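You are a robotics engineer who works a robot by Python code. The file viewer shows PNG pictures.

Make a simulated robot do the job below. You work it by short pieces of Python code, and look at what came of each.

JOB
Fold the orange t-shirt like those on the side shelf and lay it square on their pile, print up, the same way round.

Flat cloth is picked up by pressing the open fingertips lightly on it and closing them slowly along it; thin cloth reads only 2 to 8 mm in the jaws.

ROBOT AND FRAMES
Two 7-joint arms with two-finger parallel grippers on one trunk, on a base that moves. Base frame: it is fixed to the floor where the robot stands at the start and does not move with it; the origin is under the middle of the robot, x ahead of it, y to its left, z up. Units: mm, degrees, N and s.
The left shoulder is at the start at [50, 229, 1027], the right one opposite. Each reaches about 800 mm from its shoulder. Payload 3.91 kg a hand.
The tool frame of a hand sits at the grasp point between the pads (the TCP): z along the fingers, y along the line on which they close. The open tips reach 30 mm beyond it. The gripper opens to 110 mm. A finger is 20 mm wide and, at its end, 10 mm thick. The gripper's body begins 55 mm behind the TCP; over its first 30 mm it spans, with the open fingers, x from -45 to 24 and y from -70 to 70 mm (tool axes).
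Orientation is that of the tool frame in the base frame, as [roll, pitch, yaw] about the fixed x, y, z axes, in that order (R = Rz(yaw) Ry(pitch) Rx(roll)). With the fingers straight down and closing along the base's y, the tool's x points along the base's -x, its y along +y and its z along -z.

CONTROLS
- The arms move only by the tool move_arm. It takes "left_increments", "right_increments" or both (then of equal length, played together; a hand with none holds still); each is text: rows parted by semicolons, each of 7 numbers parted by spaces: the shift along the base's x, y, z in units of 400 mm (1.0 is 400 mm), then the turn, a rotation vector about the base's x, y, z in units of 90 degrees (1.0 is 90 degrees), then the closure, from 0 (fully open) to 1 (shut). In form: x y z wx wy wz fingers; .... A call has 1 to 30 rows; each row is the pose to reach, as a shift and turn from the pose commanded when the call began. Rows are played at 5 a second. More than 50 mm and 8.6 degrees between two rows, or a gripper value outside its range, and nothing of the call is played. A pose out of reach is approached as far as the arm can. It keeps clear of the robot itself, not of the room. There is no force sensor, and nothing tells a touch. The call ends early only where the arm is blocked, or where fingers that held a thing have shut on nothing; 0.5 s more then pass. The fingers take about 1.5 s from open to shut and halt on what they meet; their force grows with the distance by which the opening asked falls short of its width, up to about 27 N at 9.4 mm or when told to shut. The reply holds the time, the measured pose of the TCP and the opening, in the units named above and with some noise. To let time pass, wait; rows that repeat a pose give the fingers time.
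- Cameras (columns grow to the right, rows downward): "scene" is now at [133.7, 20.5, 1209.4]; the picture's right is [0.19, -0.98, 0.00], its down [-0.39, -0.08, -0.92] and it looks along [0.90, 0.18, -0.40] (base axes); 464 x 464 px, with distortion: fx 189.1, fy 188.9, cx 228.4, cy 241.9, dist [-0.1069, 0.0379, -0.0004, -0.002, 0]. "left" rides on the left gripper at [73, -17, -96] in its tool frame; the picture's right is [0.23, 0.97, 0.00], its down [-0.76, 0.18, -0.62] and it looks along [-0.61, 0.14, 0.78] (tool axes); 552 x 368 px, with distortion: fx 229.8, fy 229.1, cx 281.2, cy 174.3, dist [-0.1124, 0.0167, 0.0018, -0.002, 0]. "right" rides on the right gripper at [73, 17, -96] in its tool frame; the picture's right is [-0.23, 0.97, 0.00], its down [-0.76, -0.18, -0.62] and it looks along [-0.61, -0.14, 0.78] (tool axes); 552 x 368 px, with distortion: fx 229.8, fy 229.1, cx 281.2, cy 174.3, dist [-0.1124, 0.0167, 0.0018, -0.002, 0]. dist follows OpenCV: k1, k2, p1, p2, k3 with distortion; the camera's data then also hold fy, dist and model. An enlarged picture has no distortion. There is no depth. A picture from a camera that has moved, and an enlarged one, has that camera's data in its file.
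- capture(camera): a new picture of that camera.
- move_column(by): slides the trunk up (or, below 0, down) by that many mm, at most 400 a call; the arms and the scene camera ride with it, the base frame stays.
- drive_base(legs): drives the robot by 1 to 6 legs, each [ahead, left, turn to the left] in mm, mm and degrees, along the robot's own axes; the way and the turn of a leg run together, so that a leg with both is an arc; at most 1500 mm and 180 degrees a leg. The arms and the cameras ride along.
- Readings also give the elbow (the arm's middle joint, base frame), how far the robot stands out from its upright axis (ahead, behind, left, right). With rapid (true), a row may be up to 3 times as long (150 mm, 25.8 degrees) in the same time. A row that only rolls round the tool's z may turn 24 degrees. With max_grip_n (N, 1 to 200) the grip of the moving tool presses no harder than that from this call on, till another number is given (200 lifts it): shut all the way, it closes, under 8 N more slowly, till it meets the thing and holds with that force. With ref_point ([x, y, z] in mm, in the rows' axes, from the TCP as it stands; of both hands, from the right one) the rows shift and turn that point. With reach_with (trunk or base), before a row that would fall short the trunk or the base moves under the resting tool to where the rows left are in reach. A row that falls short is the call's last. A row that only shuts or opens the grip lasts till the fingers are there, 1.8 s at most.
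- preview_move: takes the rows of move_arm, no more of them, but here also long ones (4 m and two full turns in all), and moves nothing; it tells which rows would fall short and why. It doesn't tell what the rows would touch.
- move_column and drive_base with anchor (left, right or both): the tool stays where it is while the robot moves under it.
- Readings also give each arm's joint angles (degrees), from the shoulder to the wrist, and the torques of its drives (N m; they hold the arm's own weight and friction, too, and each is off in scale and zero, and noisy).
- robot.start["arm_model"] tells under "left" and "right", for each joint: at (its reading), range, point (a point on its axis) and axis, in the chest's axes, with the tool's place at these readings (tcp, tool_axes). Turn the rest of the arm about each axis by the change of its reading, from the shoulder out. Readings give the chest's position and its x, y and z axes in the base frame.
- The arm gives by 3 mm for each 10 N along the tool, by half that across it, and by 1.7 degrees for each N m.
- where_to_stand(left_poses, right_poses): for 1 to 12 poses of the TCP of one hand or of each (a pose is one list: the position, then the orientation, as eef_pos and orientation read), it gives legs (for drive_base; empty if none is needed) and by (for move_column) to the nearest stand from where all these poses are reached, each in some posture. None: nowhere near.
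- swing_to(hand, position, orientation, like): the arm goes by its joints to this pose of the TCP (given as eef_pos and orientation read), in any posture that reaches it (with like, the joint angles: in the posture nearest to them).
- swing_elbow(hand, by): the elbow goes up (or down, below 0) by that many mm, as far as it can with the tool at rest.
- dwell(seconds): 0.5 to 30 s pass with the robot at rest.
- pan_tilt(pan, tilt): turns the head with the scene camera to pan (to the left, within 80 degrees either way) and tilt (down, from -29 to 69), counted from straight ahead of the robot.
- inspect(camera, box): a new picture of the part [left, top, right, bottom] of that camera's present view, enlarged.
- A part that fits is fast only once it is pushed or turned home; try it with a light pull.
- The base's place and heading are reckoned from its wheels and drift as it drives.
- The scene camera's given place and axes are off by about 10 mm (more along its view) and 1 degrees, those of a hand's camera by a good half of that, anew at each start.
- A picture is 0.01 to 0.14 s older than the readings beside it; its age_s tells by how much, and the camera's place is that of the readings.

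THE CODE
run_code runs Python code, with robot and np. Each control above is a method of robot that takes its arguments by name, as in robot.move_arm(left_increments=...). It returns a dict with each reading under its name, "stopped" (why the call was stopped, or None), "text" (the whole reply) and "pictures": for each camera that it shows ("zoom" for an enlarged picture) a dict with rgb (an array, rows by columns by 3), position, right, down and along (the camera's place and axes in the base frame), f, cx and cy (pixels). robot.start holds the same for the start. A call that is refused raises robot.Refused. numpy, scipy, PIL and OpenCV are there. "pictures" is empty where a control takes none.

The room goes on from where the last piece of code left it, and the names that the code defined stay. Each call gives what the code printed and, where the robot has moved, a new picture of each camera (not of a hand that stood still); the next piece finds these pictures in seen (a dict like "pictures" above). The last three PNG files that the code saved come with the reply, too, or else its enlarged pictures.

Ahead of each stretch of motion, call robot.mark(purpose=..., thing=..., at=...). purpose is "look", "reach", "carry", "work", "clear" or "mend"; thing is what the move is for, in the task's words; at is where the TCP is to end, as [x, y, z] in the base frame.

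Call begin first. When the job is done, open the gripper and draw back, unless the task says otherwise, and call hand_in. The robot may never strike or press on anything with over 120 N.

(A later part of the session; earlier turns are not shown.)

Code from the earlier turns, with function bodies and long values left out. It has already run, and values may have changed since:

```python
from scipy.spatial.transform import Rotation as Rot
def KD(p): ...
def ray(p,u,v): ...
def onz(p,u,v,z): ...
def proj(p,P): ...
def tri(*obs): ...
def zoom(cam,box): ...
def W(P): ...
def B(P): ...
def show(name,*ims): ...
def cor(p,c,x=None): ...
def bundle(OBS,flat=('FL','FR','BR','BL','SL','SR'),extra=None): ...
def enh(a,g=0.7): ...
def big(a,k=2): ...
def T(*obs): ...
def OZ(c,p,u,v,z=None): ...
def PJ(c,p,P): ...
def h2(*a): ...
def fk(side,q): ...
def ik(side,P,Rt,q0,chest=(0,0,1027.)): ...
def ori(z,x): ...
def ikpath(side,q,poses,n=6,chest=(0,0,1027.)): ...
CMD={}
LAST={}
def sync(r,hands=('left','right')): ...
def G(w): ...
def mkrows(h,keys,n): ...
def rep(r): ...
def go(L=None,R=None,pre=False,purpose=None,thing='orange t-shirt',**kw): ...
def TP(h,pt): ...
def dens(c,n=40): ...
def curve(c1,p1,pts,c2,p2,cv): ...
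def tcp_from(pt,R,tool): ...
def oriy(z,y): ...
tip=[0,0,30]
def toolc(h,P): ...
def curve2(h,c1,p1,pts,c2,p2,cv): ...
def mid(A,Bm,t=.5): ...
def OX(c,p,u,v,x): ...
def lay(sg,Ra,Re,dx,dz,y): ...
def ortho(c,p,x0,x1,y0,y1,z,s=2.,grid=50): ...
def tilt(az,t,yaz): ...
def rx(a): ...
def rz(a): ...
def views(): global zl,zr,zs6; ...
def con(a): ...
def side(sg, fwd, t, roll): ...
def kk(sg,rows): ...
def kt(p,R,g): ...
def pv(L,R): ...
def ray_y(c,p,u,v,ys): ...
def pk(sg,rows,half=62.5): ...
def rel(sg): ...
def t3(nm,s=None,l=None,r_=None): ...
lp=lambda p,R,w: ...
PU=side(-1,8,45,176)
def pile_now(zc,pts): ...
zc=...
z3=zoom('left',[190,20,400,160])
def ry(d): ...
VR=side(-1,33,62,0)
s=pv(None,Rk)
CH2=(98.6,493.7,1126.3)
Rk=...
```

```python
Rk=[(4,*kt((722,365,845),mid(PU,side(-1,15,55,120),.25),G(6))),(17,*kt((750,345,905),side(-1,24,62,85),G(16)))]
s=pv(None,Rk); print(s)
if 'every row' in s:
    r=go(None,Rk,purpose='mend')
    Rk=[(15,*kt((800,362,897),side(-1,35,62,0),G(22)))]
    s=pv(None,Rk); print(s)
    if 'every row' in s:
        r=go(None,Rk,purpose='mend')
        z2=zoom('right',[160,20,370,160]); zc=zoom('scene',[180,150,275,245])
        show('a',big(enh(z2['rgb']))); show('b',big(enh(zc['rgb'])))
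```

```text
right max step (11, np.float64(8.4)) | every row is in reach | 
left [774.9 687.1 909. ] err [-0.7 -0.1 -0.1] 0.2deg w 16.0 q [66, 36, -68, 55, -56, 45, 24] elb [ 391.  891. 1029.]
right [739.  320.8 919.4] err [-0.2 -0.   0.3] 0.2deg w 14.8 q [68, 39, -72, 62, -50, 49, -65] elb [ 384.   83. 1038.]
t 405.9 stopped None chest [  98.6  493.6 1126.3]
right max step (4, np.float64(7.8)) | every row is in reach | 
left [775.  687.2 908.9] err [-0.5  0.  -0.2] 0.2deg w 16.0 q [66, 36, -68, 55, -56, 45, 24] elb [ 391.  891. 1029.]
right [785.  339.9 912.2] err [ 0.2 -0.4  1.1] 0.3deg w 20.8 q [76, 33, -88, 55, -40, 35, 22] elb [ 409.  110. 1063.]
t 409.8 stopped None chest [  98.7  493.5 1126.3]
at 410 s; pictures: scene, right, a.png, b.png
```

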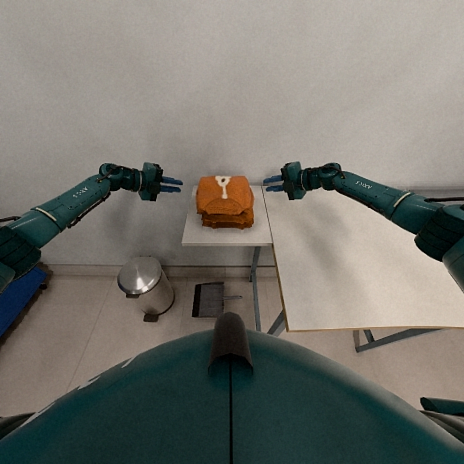

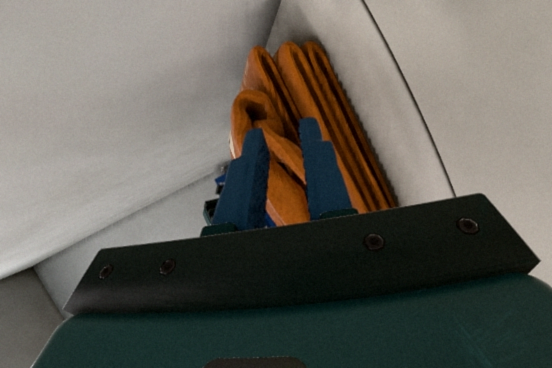

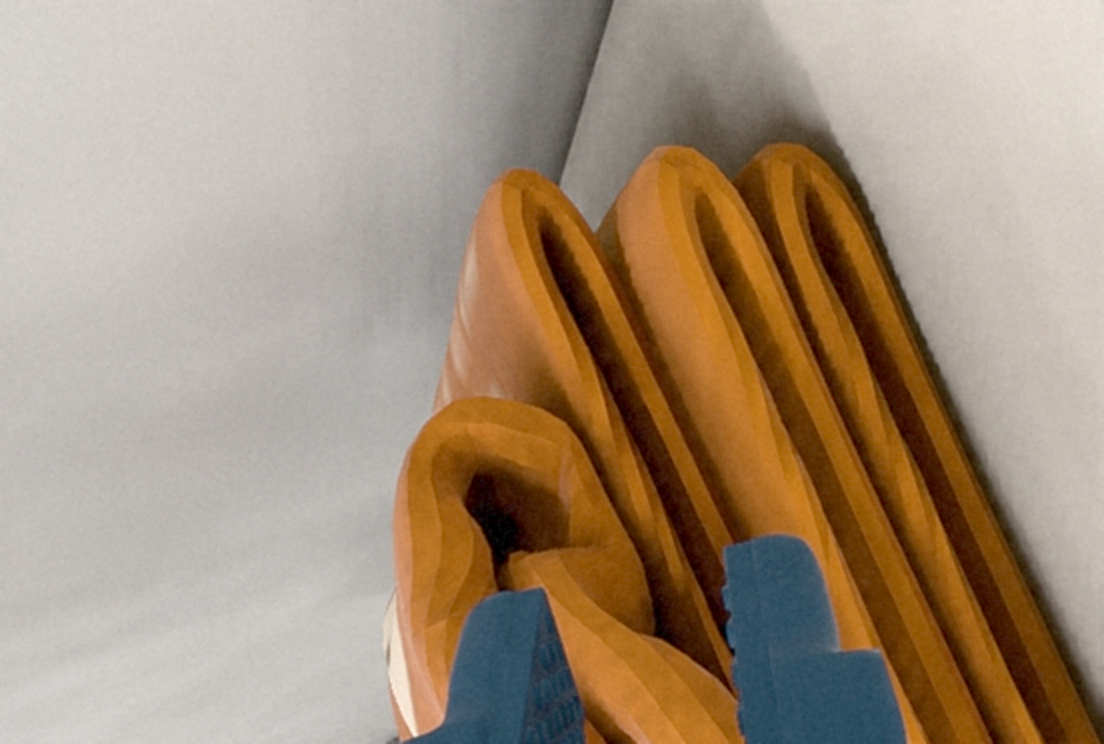

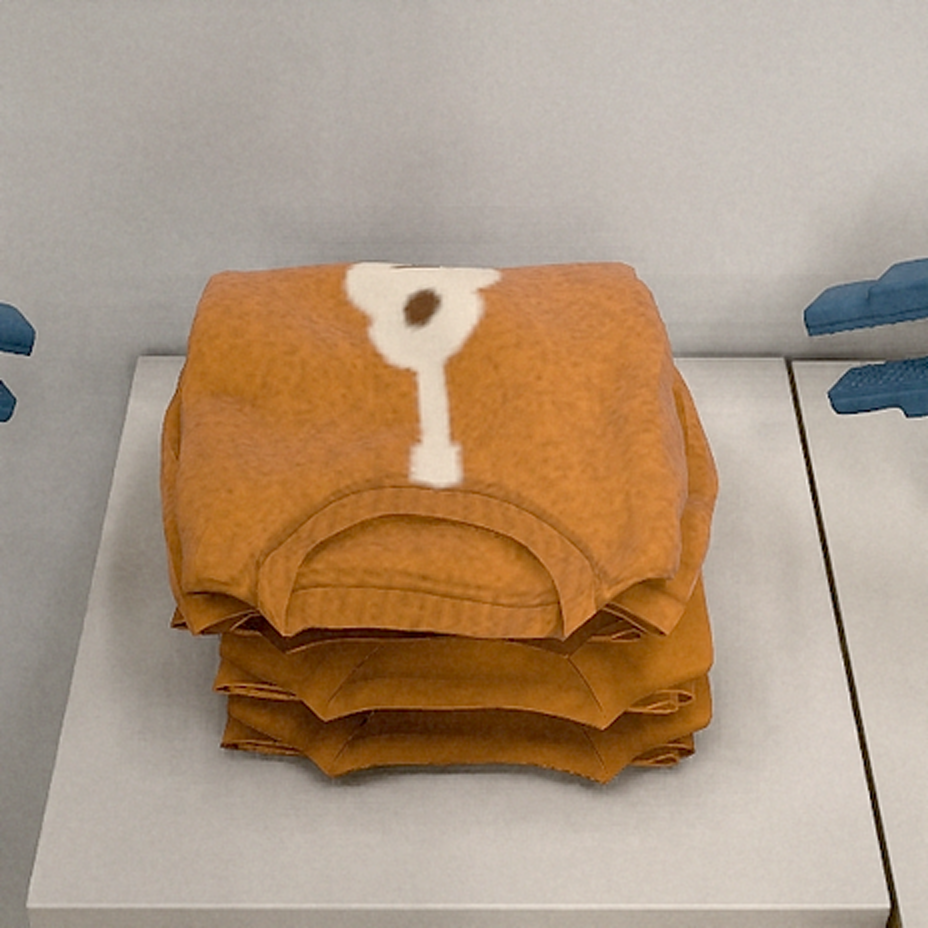

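```python
for nm,(u,v) in dict(apex=(500,400),Cin=(470,490),Cmid=(425,470),Cout=(400,480),hollow=(510,510),Zup=(510,555),Zlow=(652,625),bot=(600,490),topshirt=(520,170),Cmid2=(430,590)).items():
    print(nm,ray_y('right',z2,*h2(u,v),[420,428,436]))
curve2('right','scene',zc,[(634,268),(645,287),(655,305),(664,335)],'right',z2,[(500,405),(460,415),(430,445),(415,490),(418,560),(430,630),(445,690)])
curve2('left','scene',zc,[(211,276),(203,297),(194,318),(188,350)],'left',z3,[(630,330),(665,350),(680,390),(690,450),(685,530),(665,600),(655,660)])
```

```text
apex [[853.0, 420.0, 884.0], [856.0, 428.0, 882.0], [859.0, 436.0, 880.0]]
Cin [[841.0, 420.0, 897.0], [843.0, 428.0, 895.0], [845.0, 436.0, 893.0]]
Cmid [[847.0, 420.0, 902.0], [850.0, 428.0, 901.0], [852.0, 436.0, 899.0]]
Cout [[847.0, 420.0, 907.0], [850.0, 428.0, 906.0], [852.0, 436.0, 904.0]]
hollow [[835.0, 420.0, 892.0], [837.0, 428.0, 890.0], [839.0, 436.0, 888.0]]
Zup [[828.0, 420.0, 896.0], [830.0, 428.0, 894.0], [831.0, 436.0, 892.0]]
Zlow [[806.0, 420.0, 878.0], [807.0, 428.0, 875.0], [807.0, 436.0, 873.0]]
bot [[832.0, 420.0, 875.0], [834.0, 428.0, 873.0], [835.0, 436.0, 870.0]]
topshirt [[889.0, 420.0, 862.0], [893.0, 428.0, 858.0], [897.0, 436.0, 855.0]]
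Cmid2 [[828.0, 420.0, 911.0], [830.0, 428.0, 910.0], [831.0, 436.0, 909.0]]
(634, 268) [830.6 433.5 910.4] [0.0, 0.0] [-16.3 -47.1  91.4]
(645, 287) [855.1 426.  887.4] [0.0, 0.0] [  8.1 -30.7 109.3]
(655, 305) [852.4 422.  882.9] [1.5, 1.5] [  8.2 -24.4 107.1]
(664, 335) [848.2 418.6 879. ] [7.3, 7.3] [  6.8 -18.5 104.4]
(211, 276) [844.8 595.9 897.5] [0.6, 0.6] [  8.4  44.  106.4]
(203, 297) [857.7 602.1 881.1] [0.1, 0.1] [ 22.6  30.4 115.9]
(194, 318) [804.1 597.2 908.1] [2.0, 2.0] [-25.   42.2  80.8]
(188, 350) [800.7 599.5 903.6] [7.7, 7.7] [-26.6  36.5  79.7]
at 410 s; pictures: none, as the robot has not moved
```

```python
ZL=ry(35)@side(1,46,86,0); ZR=ry(40)@side(-1,47,86,0)
Lk=[(8,*kt((835,630,898),mid(CMD['left'][1],ZL,.8),G(22))),(13,*kt((845,612,896),ZL,G(22)))]
Rk=[(8,*kt((838,398,899),mid(CMD['right'][1],ZR,.8),G(22))),(13,*kt((848,415,898),ZR,G(22)))]
s=pv(Lk,Rk); print(s)
if 'every row' in s:
    r=go(Lk,Rk,purpose='mend')
    z2=zoom('right',[200,60,365,170]); z3=zoom('left',[200,60,365,170])
    show('a',big(enh(z3['rgb']))); show('b',big(enh(z2['rgb'])))
```

```text
left max step (9, np.float64(3.6)) | right max step (8, np.float64(3.9)) | every row is in reach | 
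left [828.6 633.3 910.3] err [0.1 0.5 0.2] 0.3deg w 22.0 q [72, 22, -72, 37, -54, 41, 50] elb [ 432.  819. 1041.]
right [832.7 394.1 914.4] err [ 0.1 -0.5  0.7] 0.3deg w 20.8 q [80, 16, -95, 32, -35, 39, 53] elb [ 447.  200. 1074.]
t 412.7 stopped None chest [  98.7  493.6 1126.3]
at 413 s; pictures: scene, right, left, a.png, b.png
```

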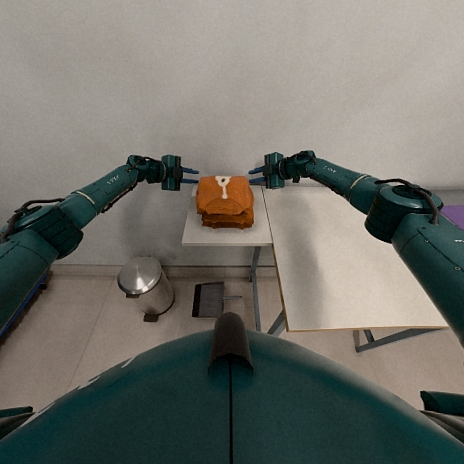

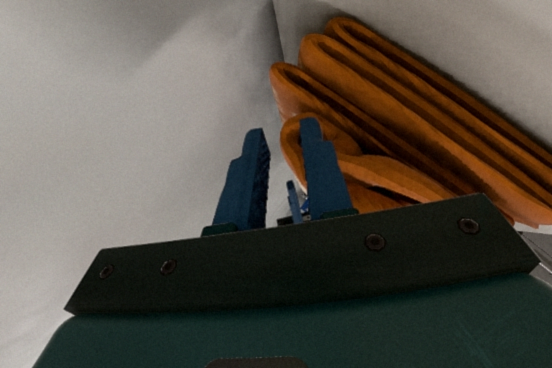

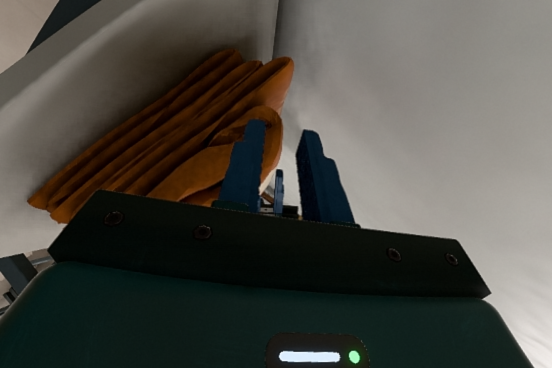

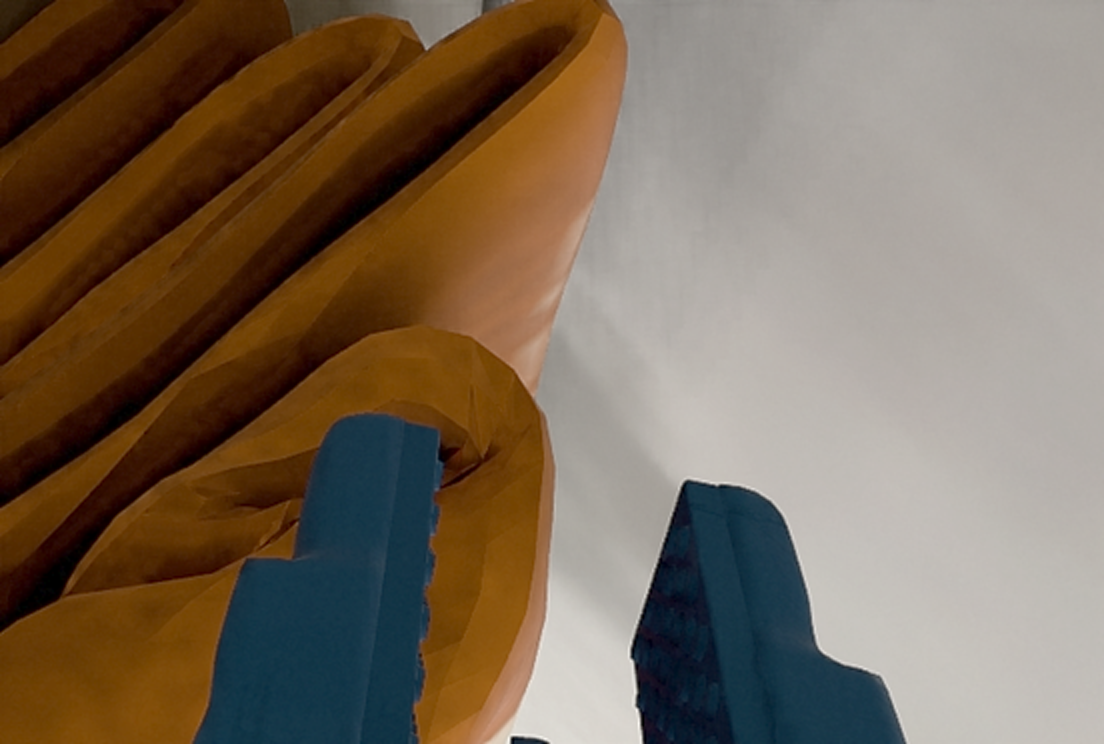

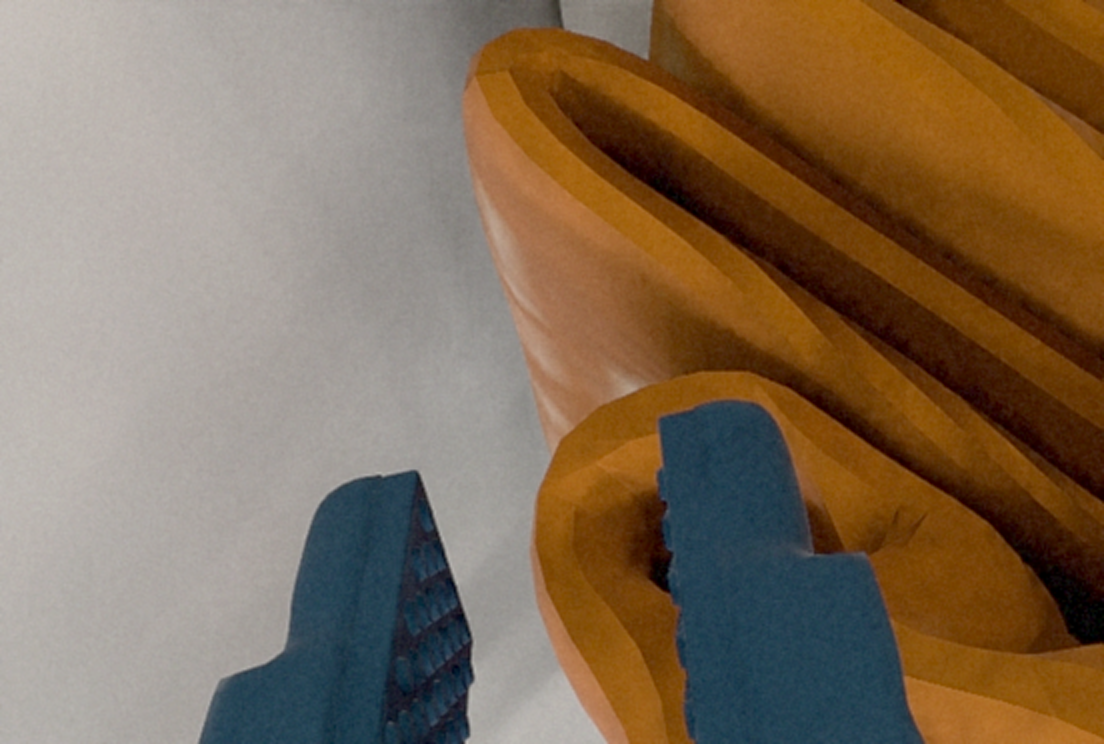

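```python
zc=zoom('scene',[180,150,275,245])
pl=robot.capture(camera='left')['pictures']['left']; pr=robot.capture(camera='right')['pictures']['right']
show('a',big(zc['rgb'],2) if zc['rgb'].shape[0]<600 else zc['rgb'])
show('b',big(pl['rgb'],1.7),big(pr['rgb'],1.7))
print(zc['rgb'].shape, tip)
print(TP('left',(0,0,30)),TP('right',(0,0,30)))
```

```text
(464, 464, 3) [0, 0, 30]
[845.1 612.5 896.2] [848.2 414.5 898.8]
at 413 s; pictures: a.png, b.png
```

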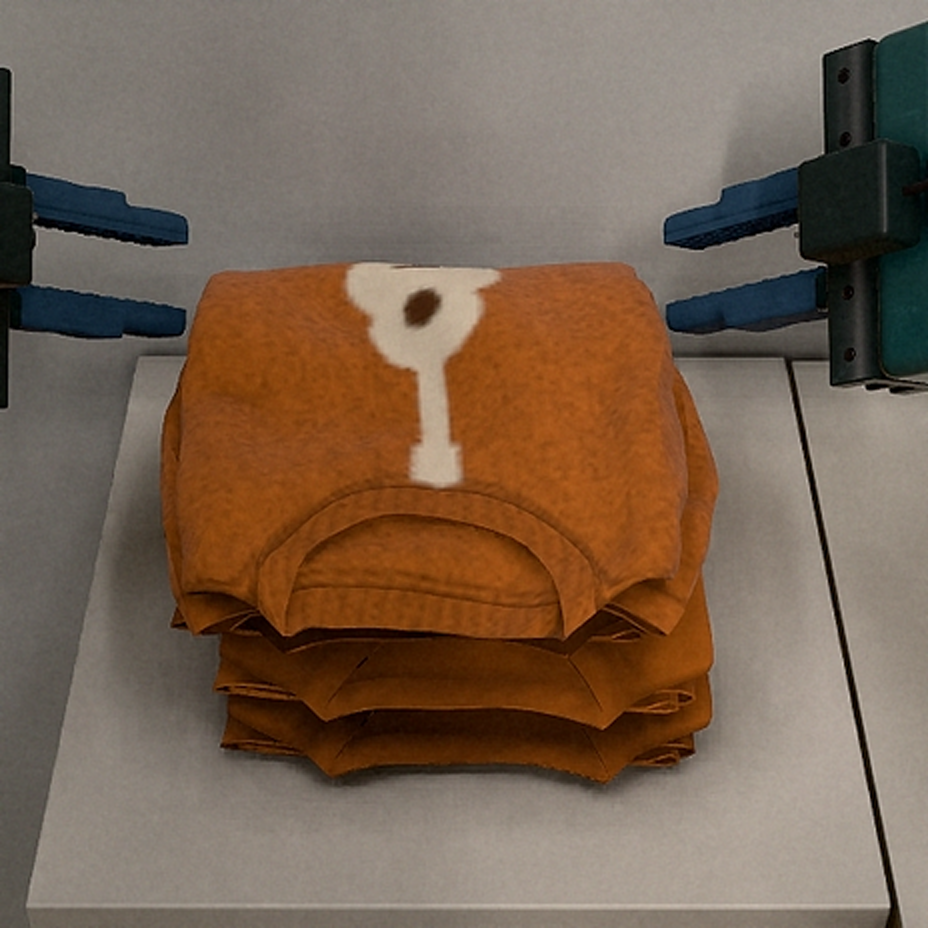

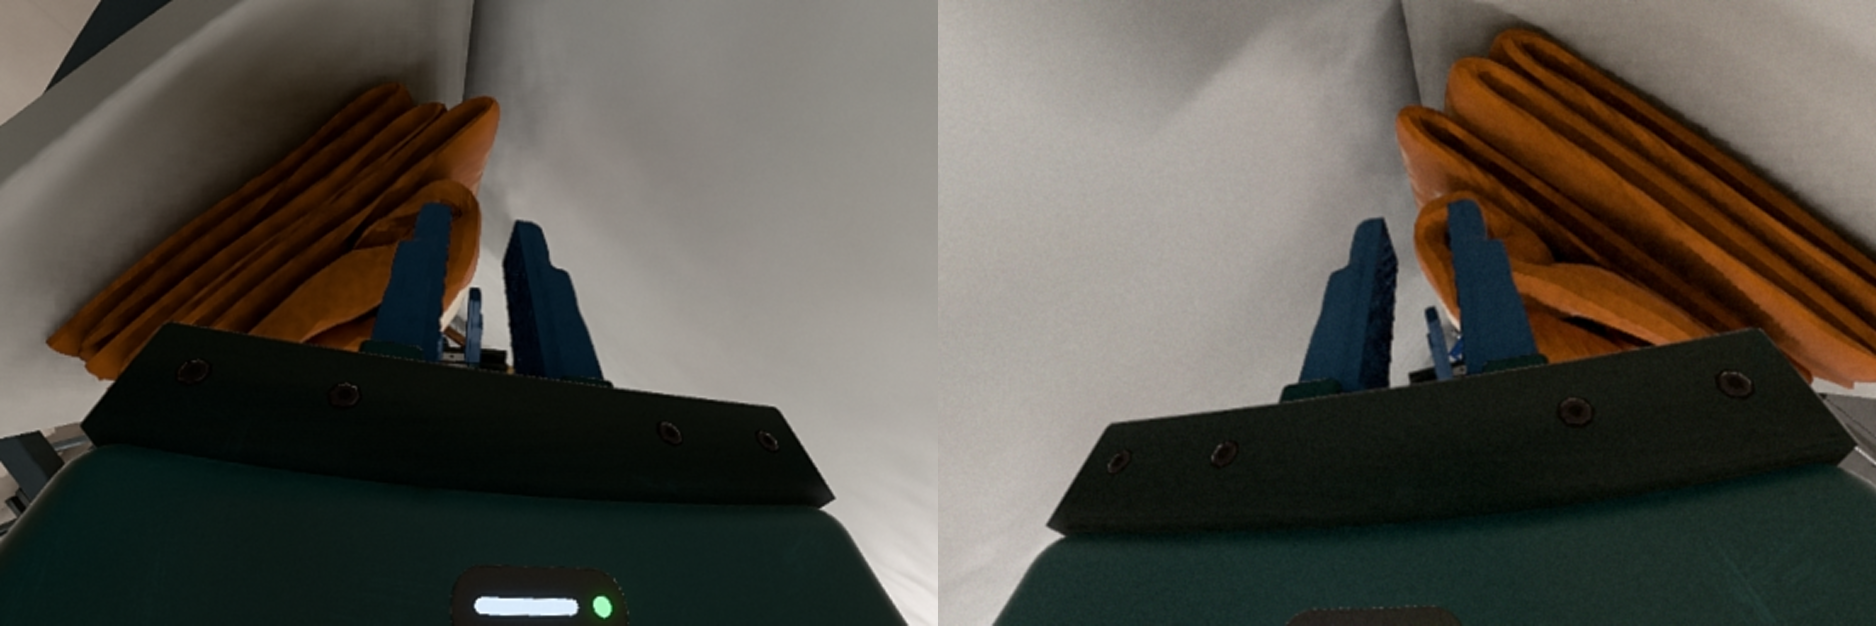

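```python
a=zoom('left',[190,80,350,220]); b=zoom('right',[210,80,370,220])
show('b',big(enh(a['rgb']),2) if a['rgb'].shape[1]<500 else enh(a['rgb']),big(enh(b['rgb']),2) if b['rgb'].shape[1]<500 else enh(b['rgb']))
print(a['rgb'].shape, np.round(ZL,2), np.round(ZR,2))
```

```text
(372, 552, 3) [[ 0.6  0.6  0.6]
 [ 0.7 -0.1 -0.7]
 [-0.4  0.8 -0.5]] [[ 0.5 -0.7  0.5]
 [-0.7 -0.1  0.7]
 [-0.4 -0.7 -0.5]]
at 413 s; pictures: b.png
```

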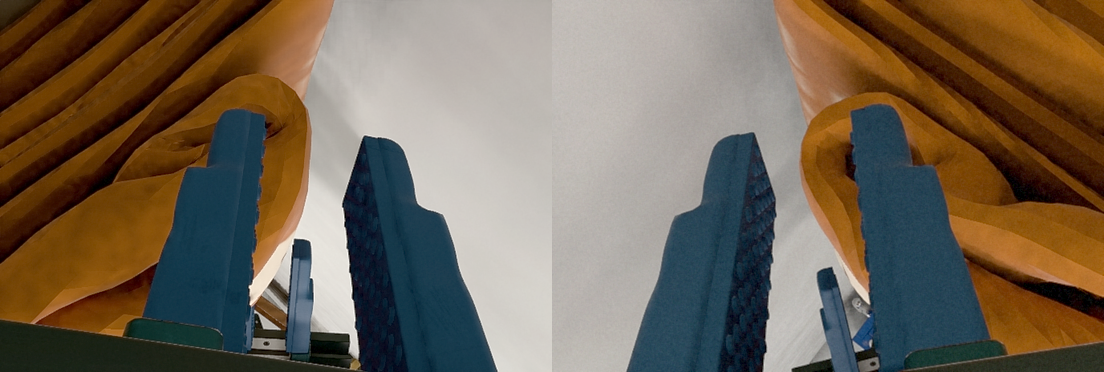

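```python
L=[(5,*kt((845,583,896),ZL,None))]; R=[(5,*kt((848,444,898),ZR,None))]
s=pv(L,R); print(s)
if 'every row' in s:
    r=go(L,R,purpose='reach')
    a=zoom('left',[190,80,350,220]); b=zoom('right',[210,80,370,220]); zc=zoom('scene',[180,150,275,245])
    show('b',big(enh(a['rgb']),1.7),big(enh(b['rgb']),1.7)); show('a',big(zc['rgb'],2))
```

```text
left max step (7, np.float64(0.0)) | right max step (7, np.float64(0.0)) | every row is in reach | 
left [828.8 604.  910. ] err [ 0.3  0.2 -0.1] 0.3deg w 22.0 q [72, 19, -74, 38, -56, 39, 53] elb [ 435.  807. 1041.]
right [832.5 422.7 913.6] err [-0.1 -0.9 -0.1] 0.2deg w 20.8 q [81, 12, -96, 31, -36, 37, 56] elb [ 451.  217. 1074.]
t 414.2 stopped None chest [  98.6  493.7 1126.3]
at 414 s; pictures: scene, right, left, b.png, a.png
```

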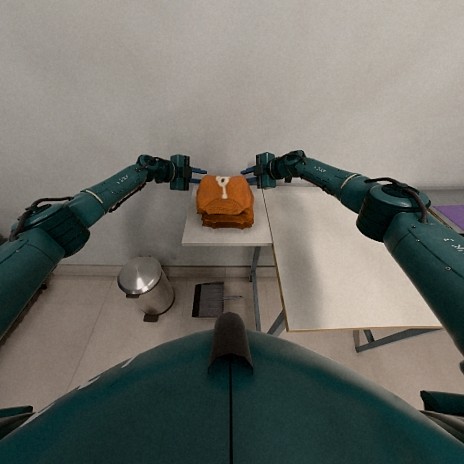

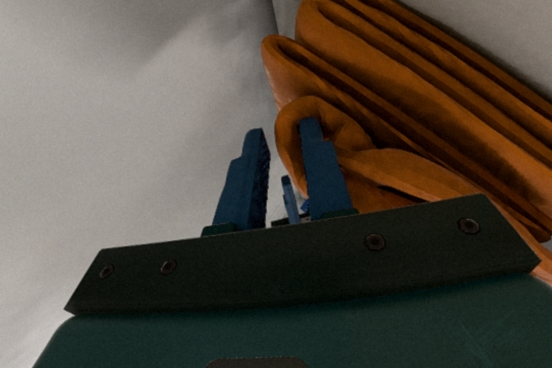

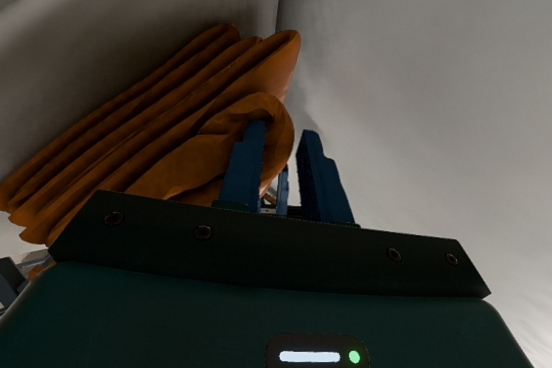

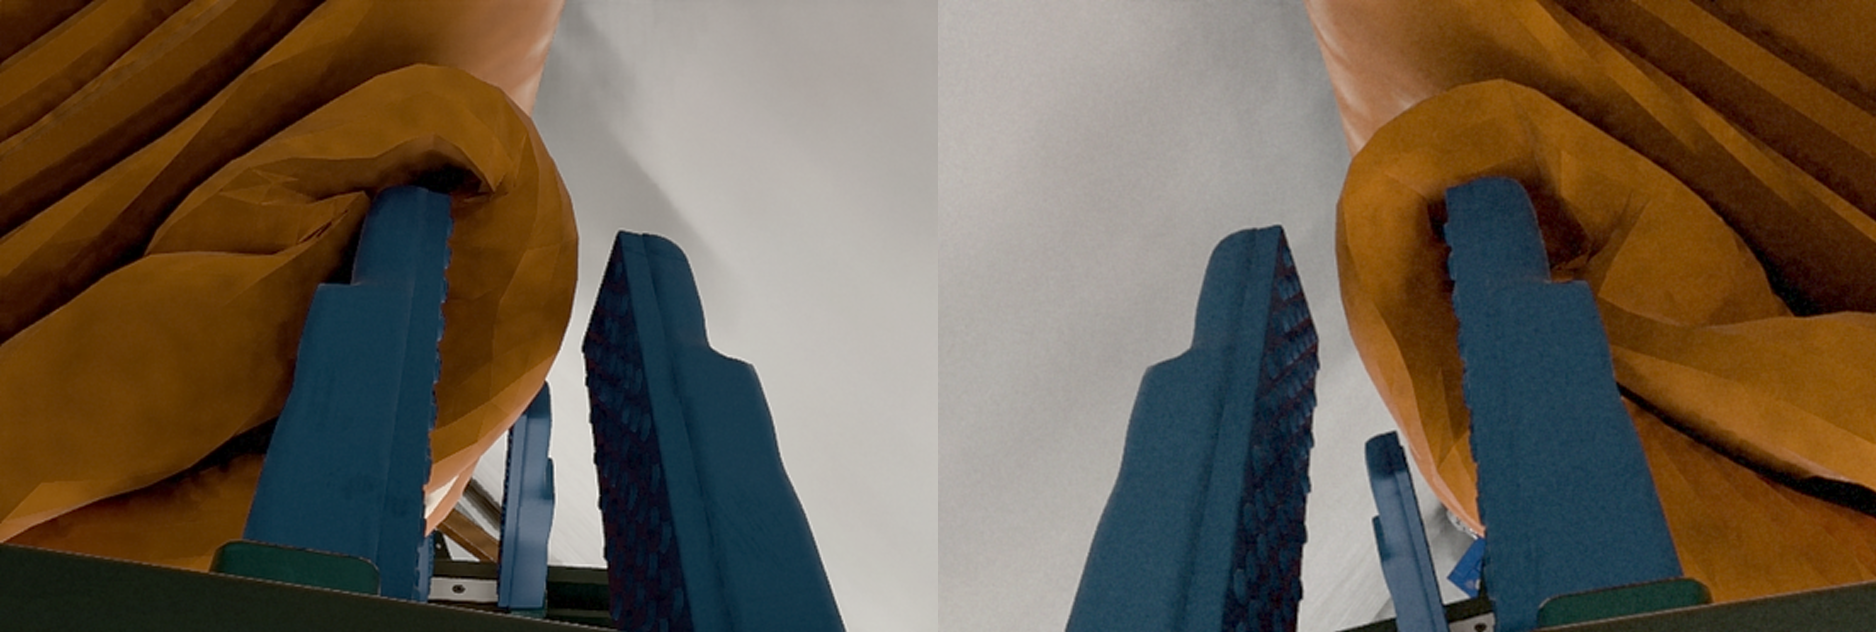

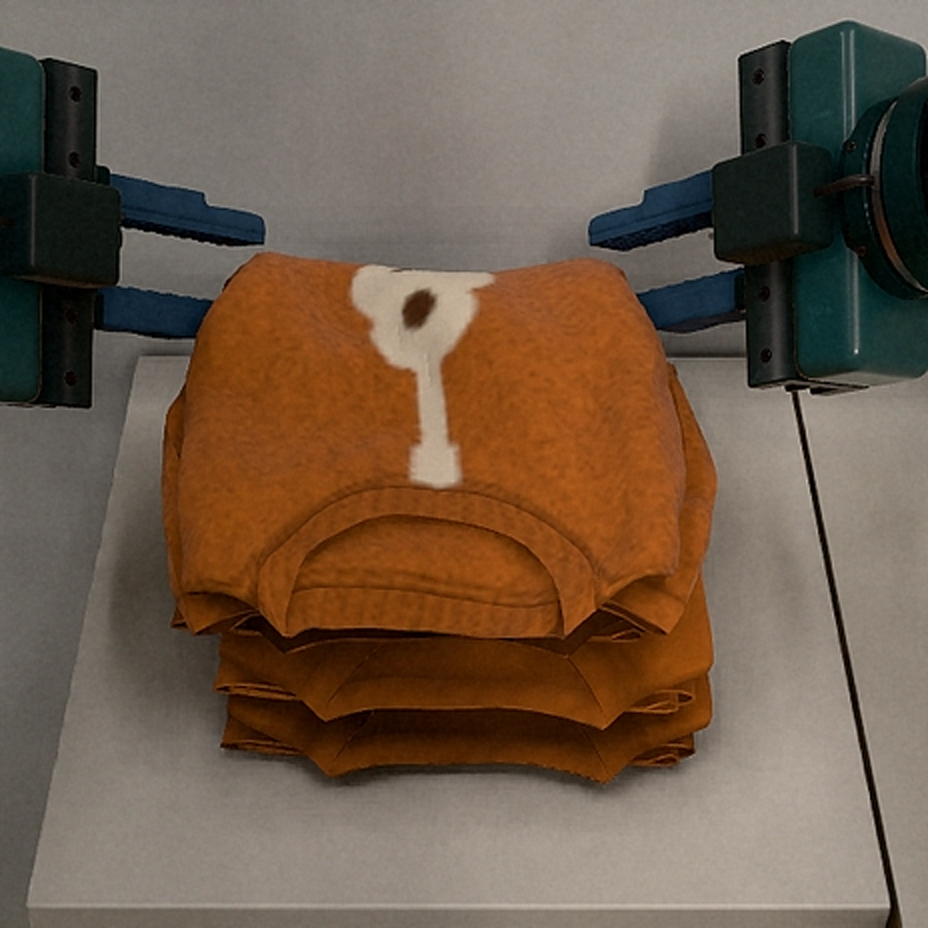

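```python
L=[(2,*kt((845,580,896),ZL,1.0)),(5,*kt((845,580,896),ZL,1.0))]; R=[(2,*kt((848,447,898),ZR,1.0)),(5,*kt((848,447,898),ZR,1.0))]
r=go(L,R,purpose='reach')
a=zoom('left',[190,80,350,220]); b=zoom('right',[210,80,370,220]); zc=zoom('scene',[180,150,275,245])
show('b',big(enh(a['rgb']),1.7),big(enh(b['rgb']),1.7)); show('a',big(zc['rgb'],2))
```

```text
left [829.  600.8 910.4] err [0.5 0.  0.3] 0.3deg w 3.8 q [72, 19, -74, 38, -56, 38, 54] elb [ 436.  805. 1041.]
right [833.  425.9 914.1] err [ 0.4 -0.7  0.4] 0.2deg w 3.6 q [81, 12, -96, 31, -36, 37, 56] elb [ 451.  221. 1074.]
t 415.6 stopped None chest [  98.6  493.6 1126.3]
at 416 s; pictures: scene, right, left, b.png, a.png
```

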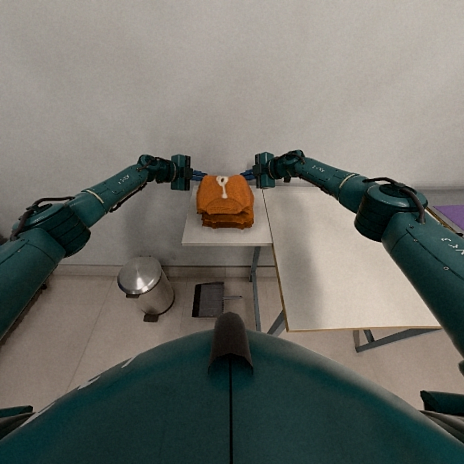

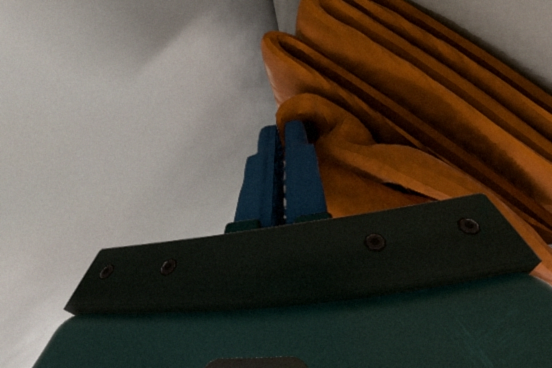

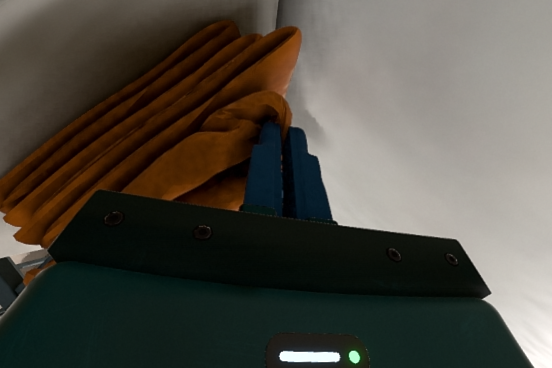

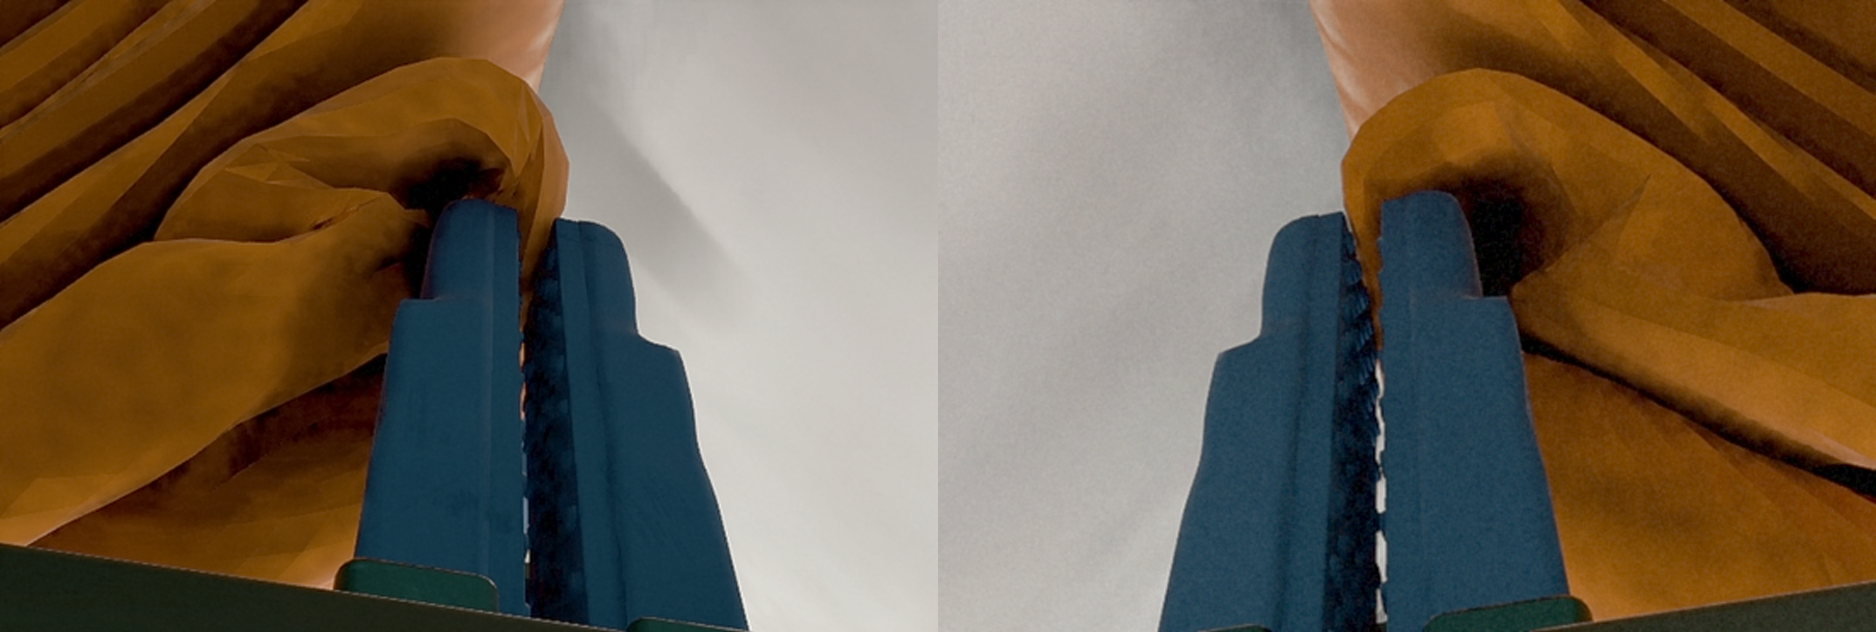

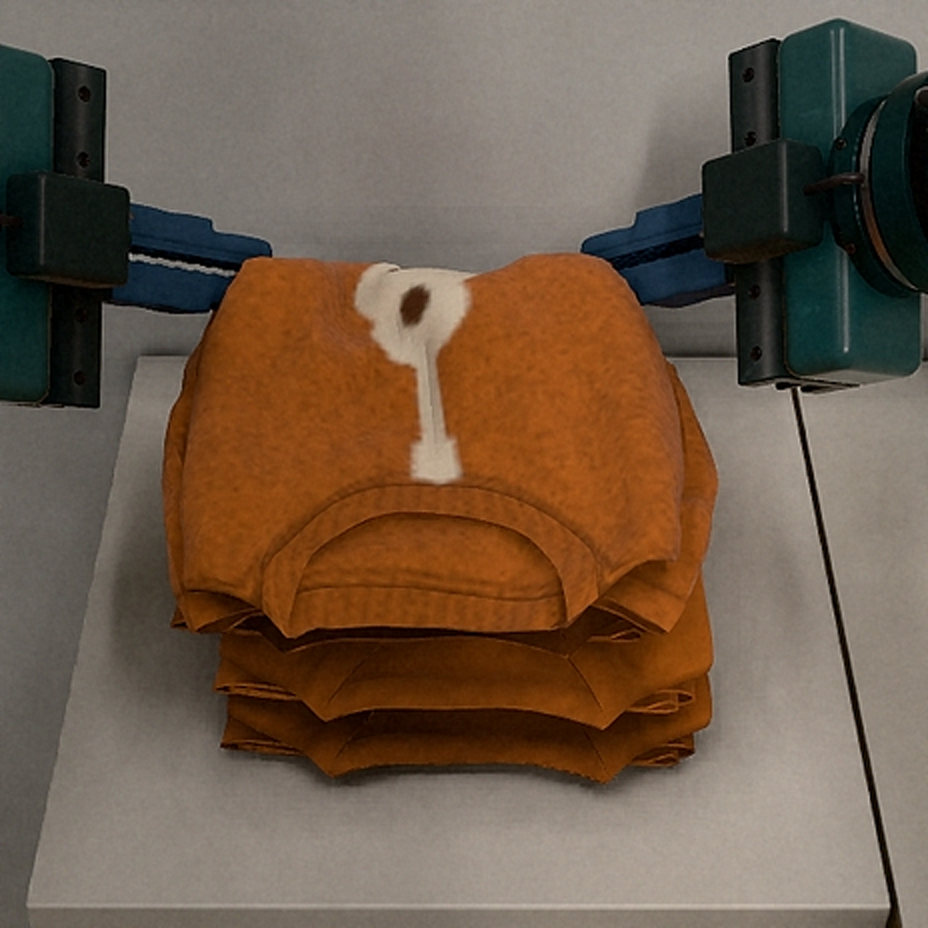

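```python
ZL1=ry(25)@side(1,46,86,0); ZR1=ry(28)@side(-1,47,86,0)
L=[(2,*kt((847,589,900),ZL,None)),(6,*kt((856,594,915),ZL1,None))]; R=[(2,*kt((850,438,902),ZR,None)),(6,*kt((858,433,918),ZR1,None))]
s=pv(L,R); print(s)
if 'every row' in s:
    r=go(L,R,purpose='mend')
    a=zoom('left',[150,60,390,240]); b=zoom('right',[170,60,410,240]); zc=zoom('scene',[180,150,275,245])
    show('b',big(enh(a['rgb']),1.7),big(enh(b['rgb']),1.7)); show('a',big(zc['rgb'],2))
```

```text
left max step (5, np.float64(3.4)) | right max step (5, np.float64(4.1)) | every row is in reach | 
left [838.  614.7 926. ] err [ 0.6 -0.1  0. ] 0.1deg w 4.0 q [70, 21, -68, 40, -54, 34, 42] elb [ 430.  816. 1031.]
right [840.  411.8 931. ] err [ 0.4 -0.8  0.9] 0.1deg w 3.6 q [78, 17, -90, 39, -36, 28, 44] elb [ 443.  190. 1065.]
t 417.5 stopped None chest [  98.6  493.7 1126.3]
at 418 s; pictures: scene, right, left, b.png, a.png
```

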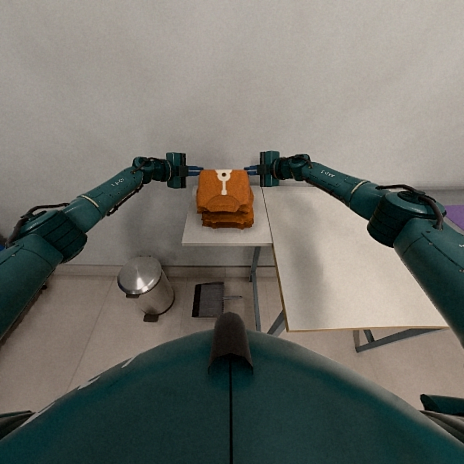

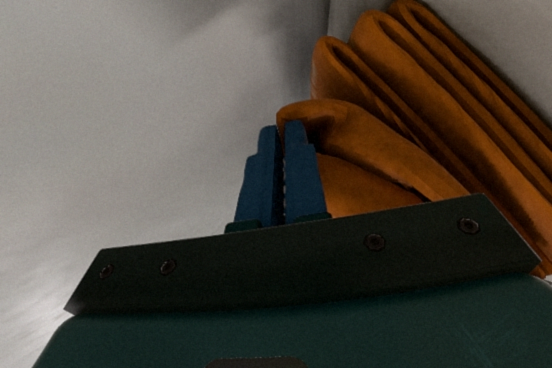

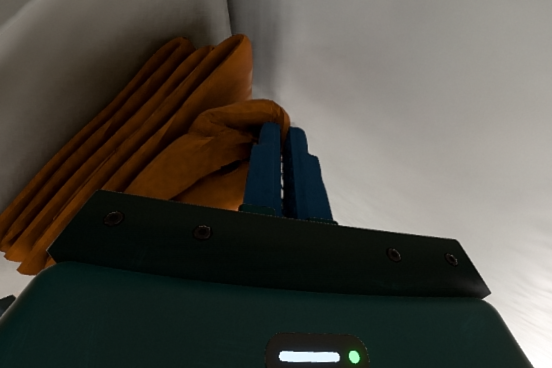

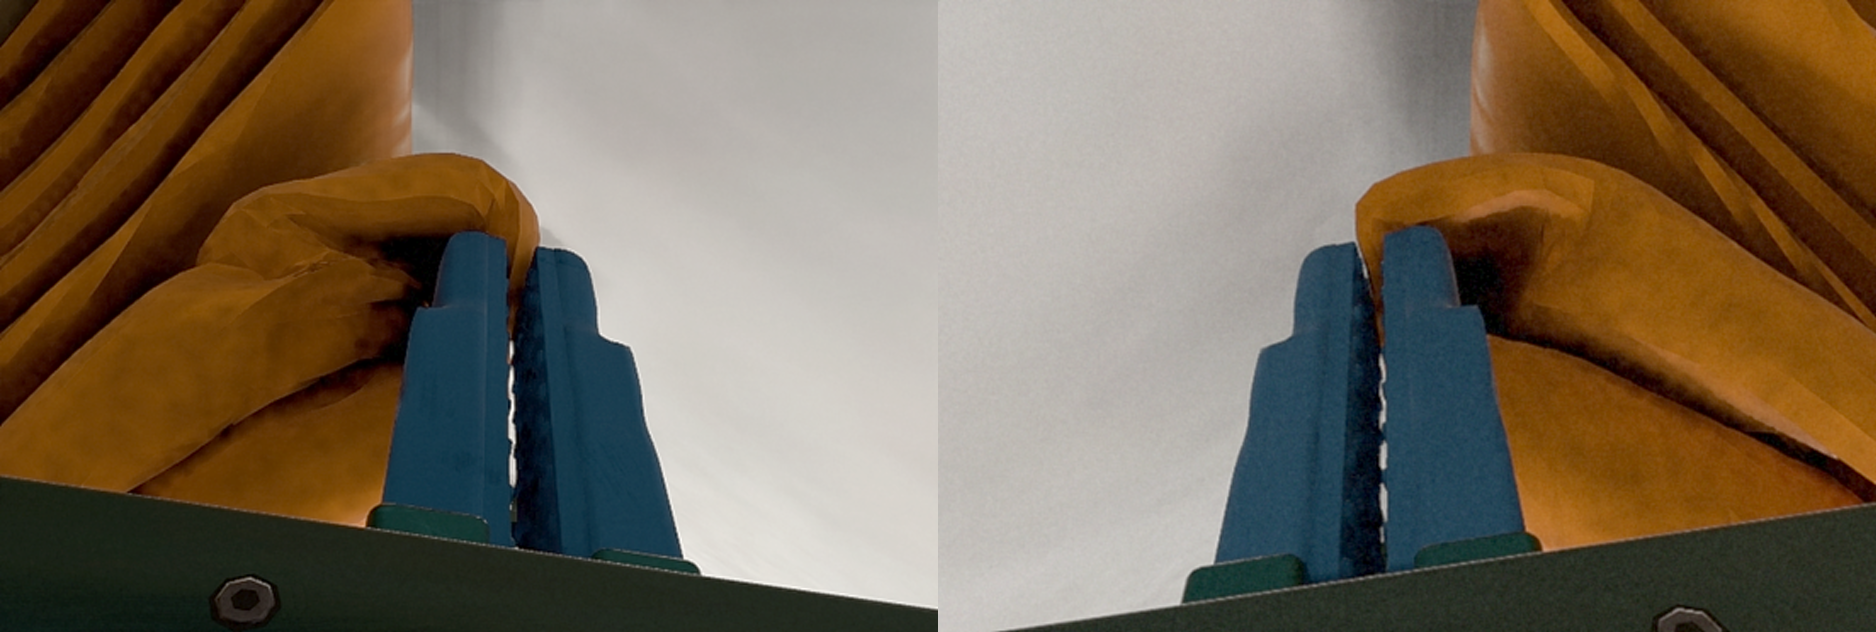

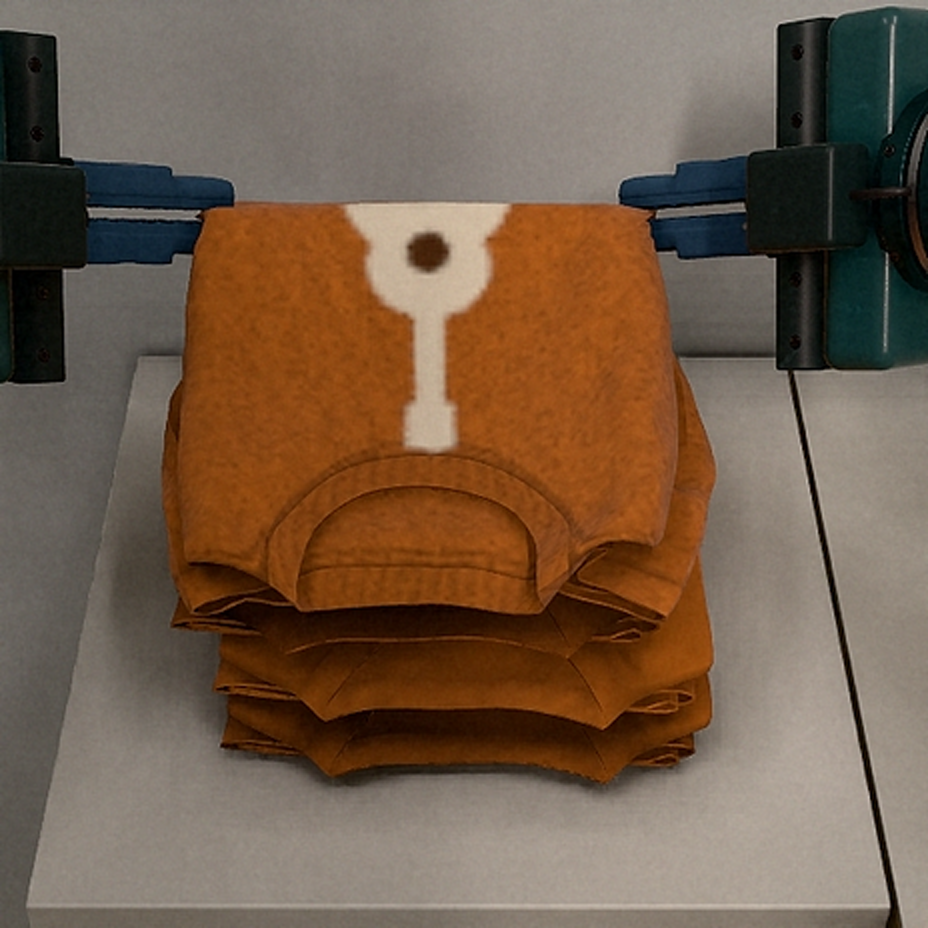

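```python
pile_now(zc,[('ours',((300,612),(541,614)),877),('sh',((185,562),(660,545)),885),('hem',((195,612),(665,617)),868),('top',((283,655),(580,655)),851),('mid',((326,720),(605,727)),831),('bot',((333,777),(605,782)),809)])
a2=zoom('left',[0,20,330,300]); b2=zoom('right',[222,0,552,280])
show('b',big(enh(a2['rgb']),1.7),big(enh(b2['rgb']),1.7))
```

```text
ours neck mid [673. 512.] yaw -0.7 centre [784. 511.]
sh neck mid [695. 511.] yaw 3.2 centre [806. 518.]
hem neck mid [683. 509.] yaw -0.9 centre [794. 508.]
top neck mid [681. 509.] yaw 0.0 centre [792. 509.]
mid neck mid [667. 497.] yaw -2.0 centre [778. 493.]
bot neck mid [661. 496.] yaw -1.4 centre [772. 493.]
at 418 s; pictures: b.png
```

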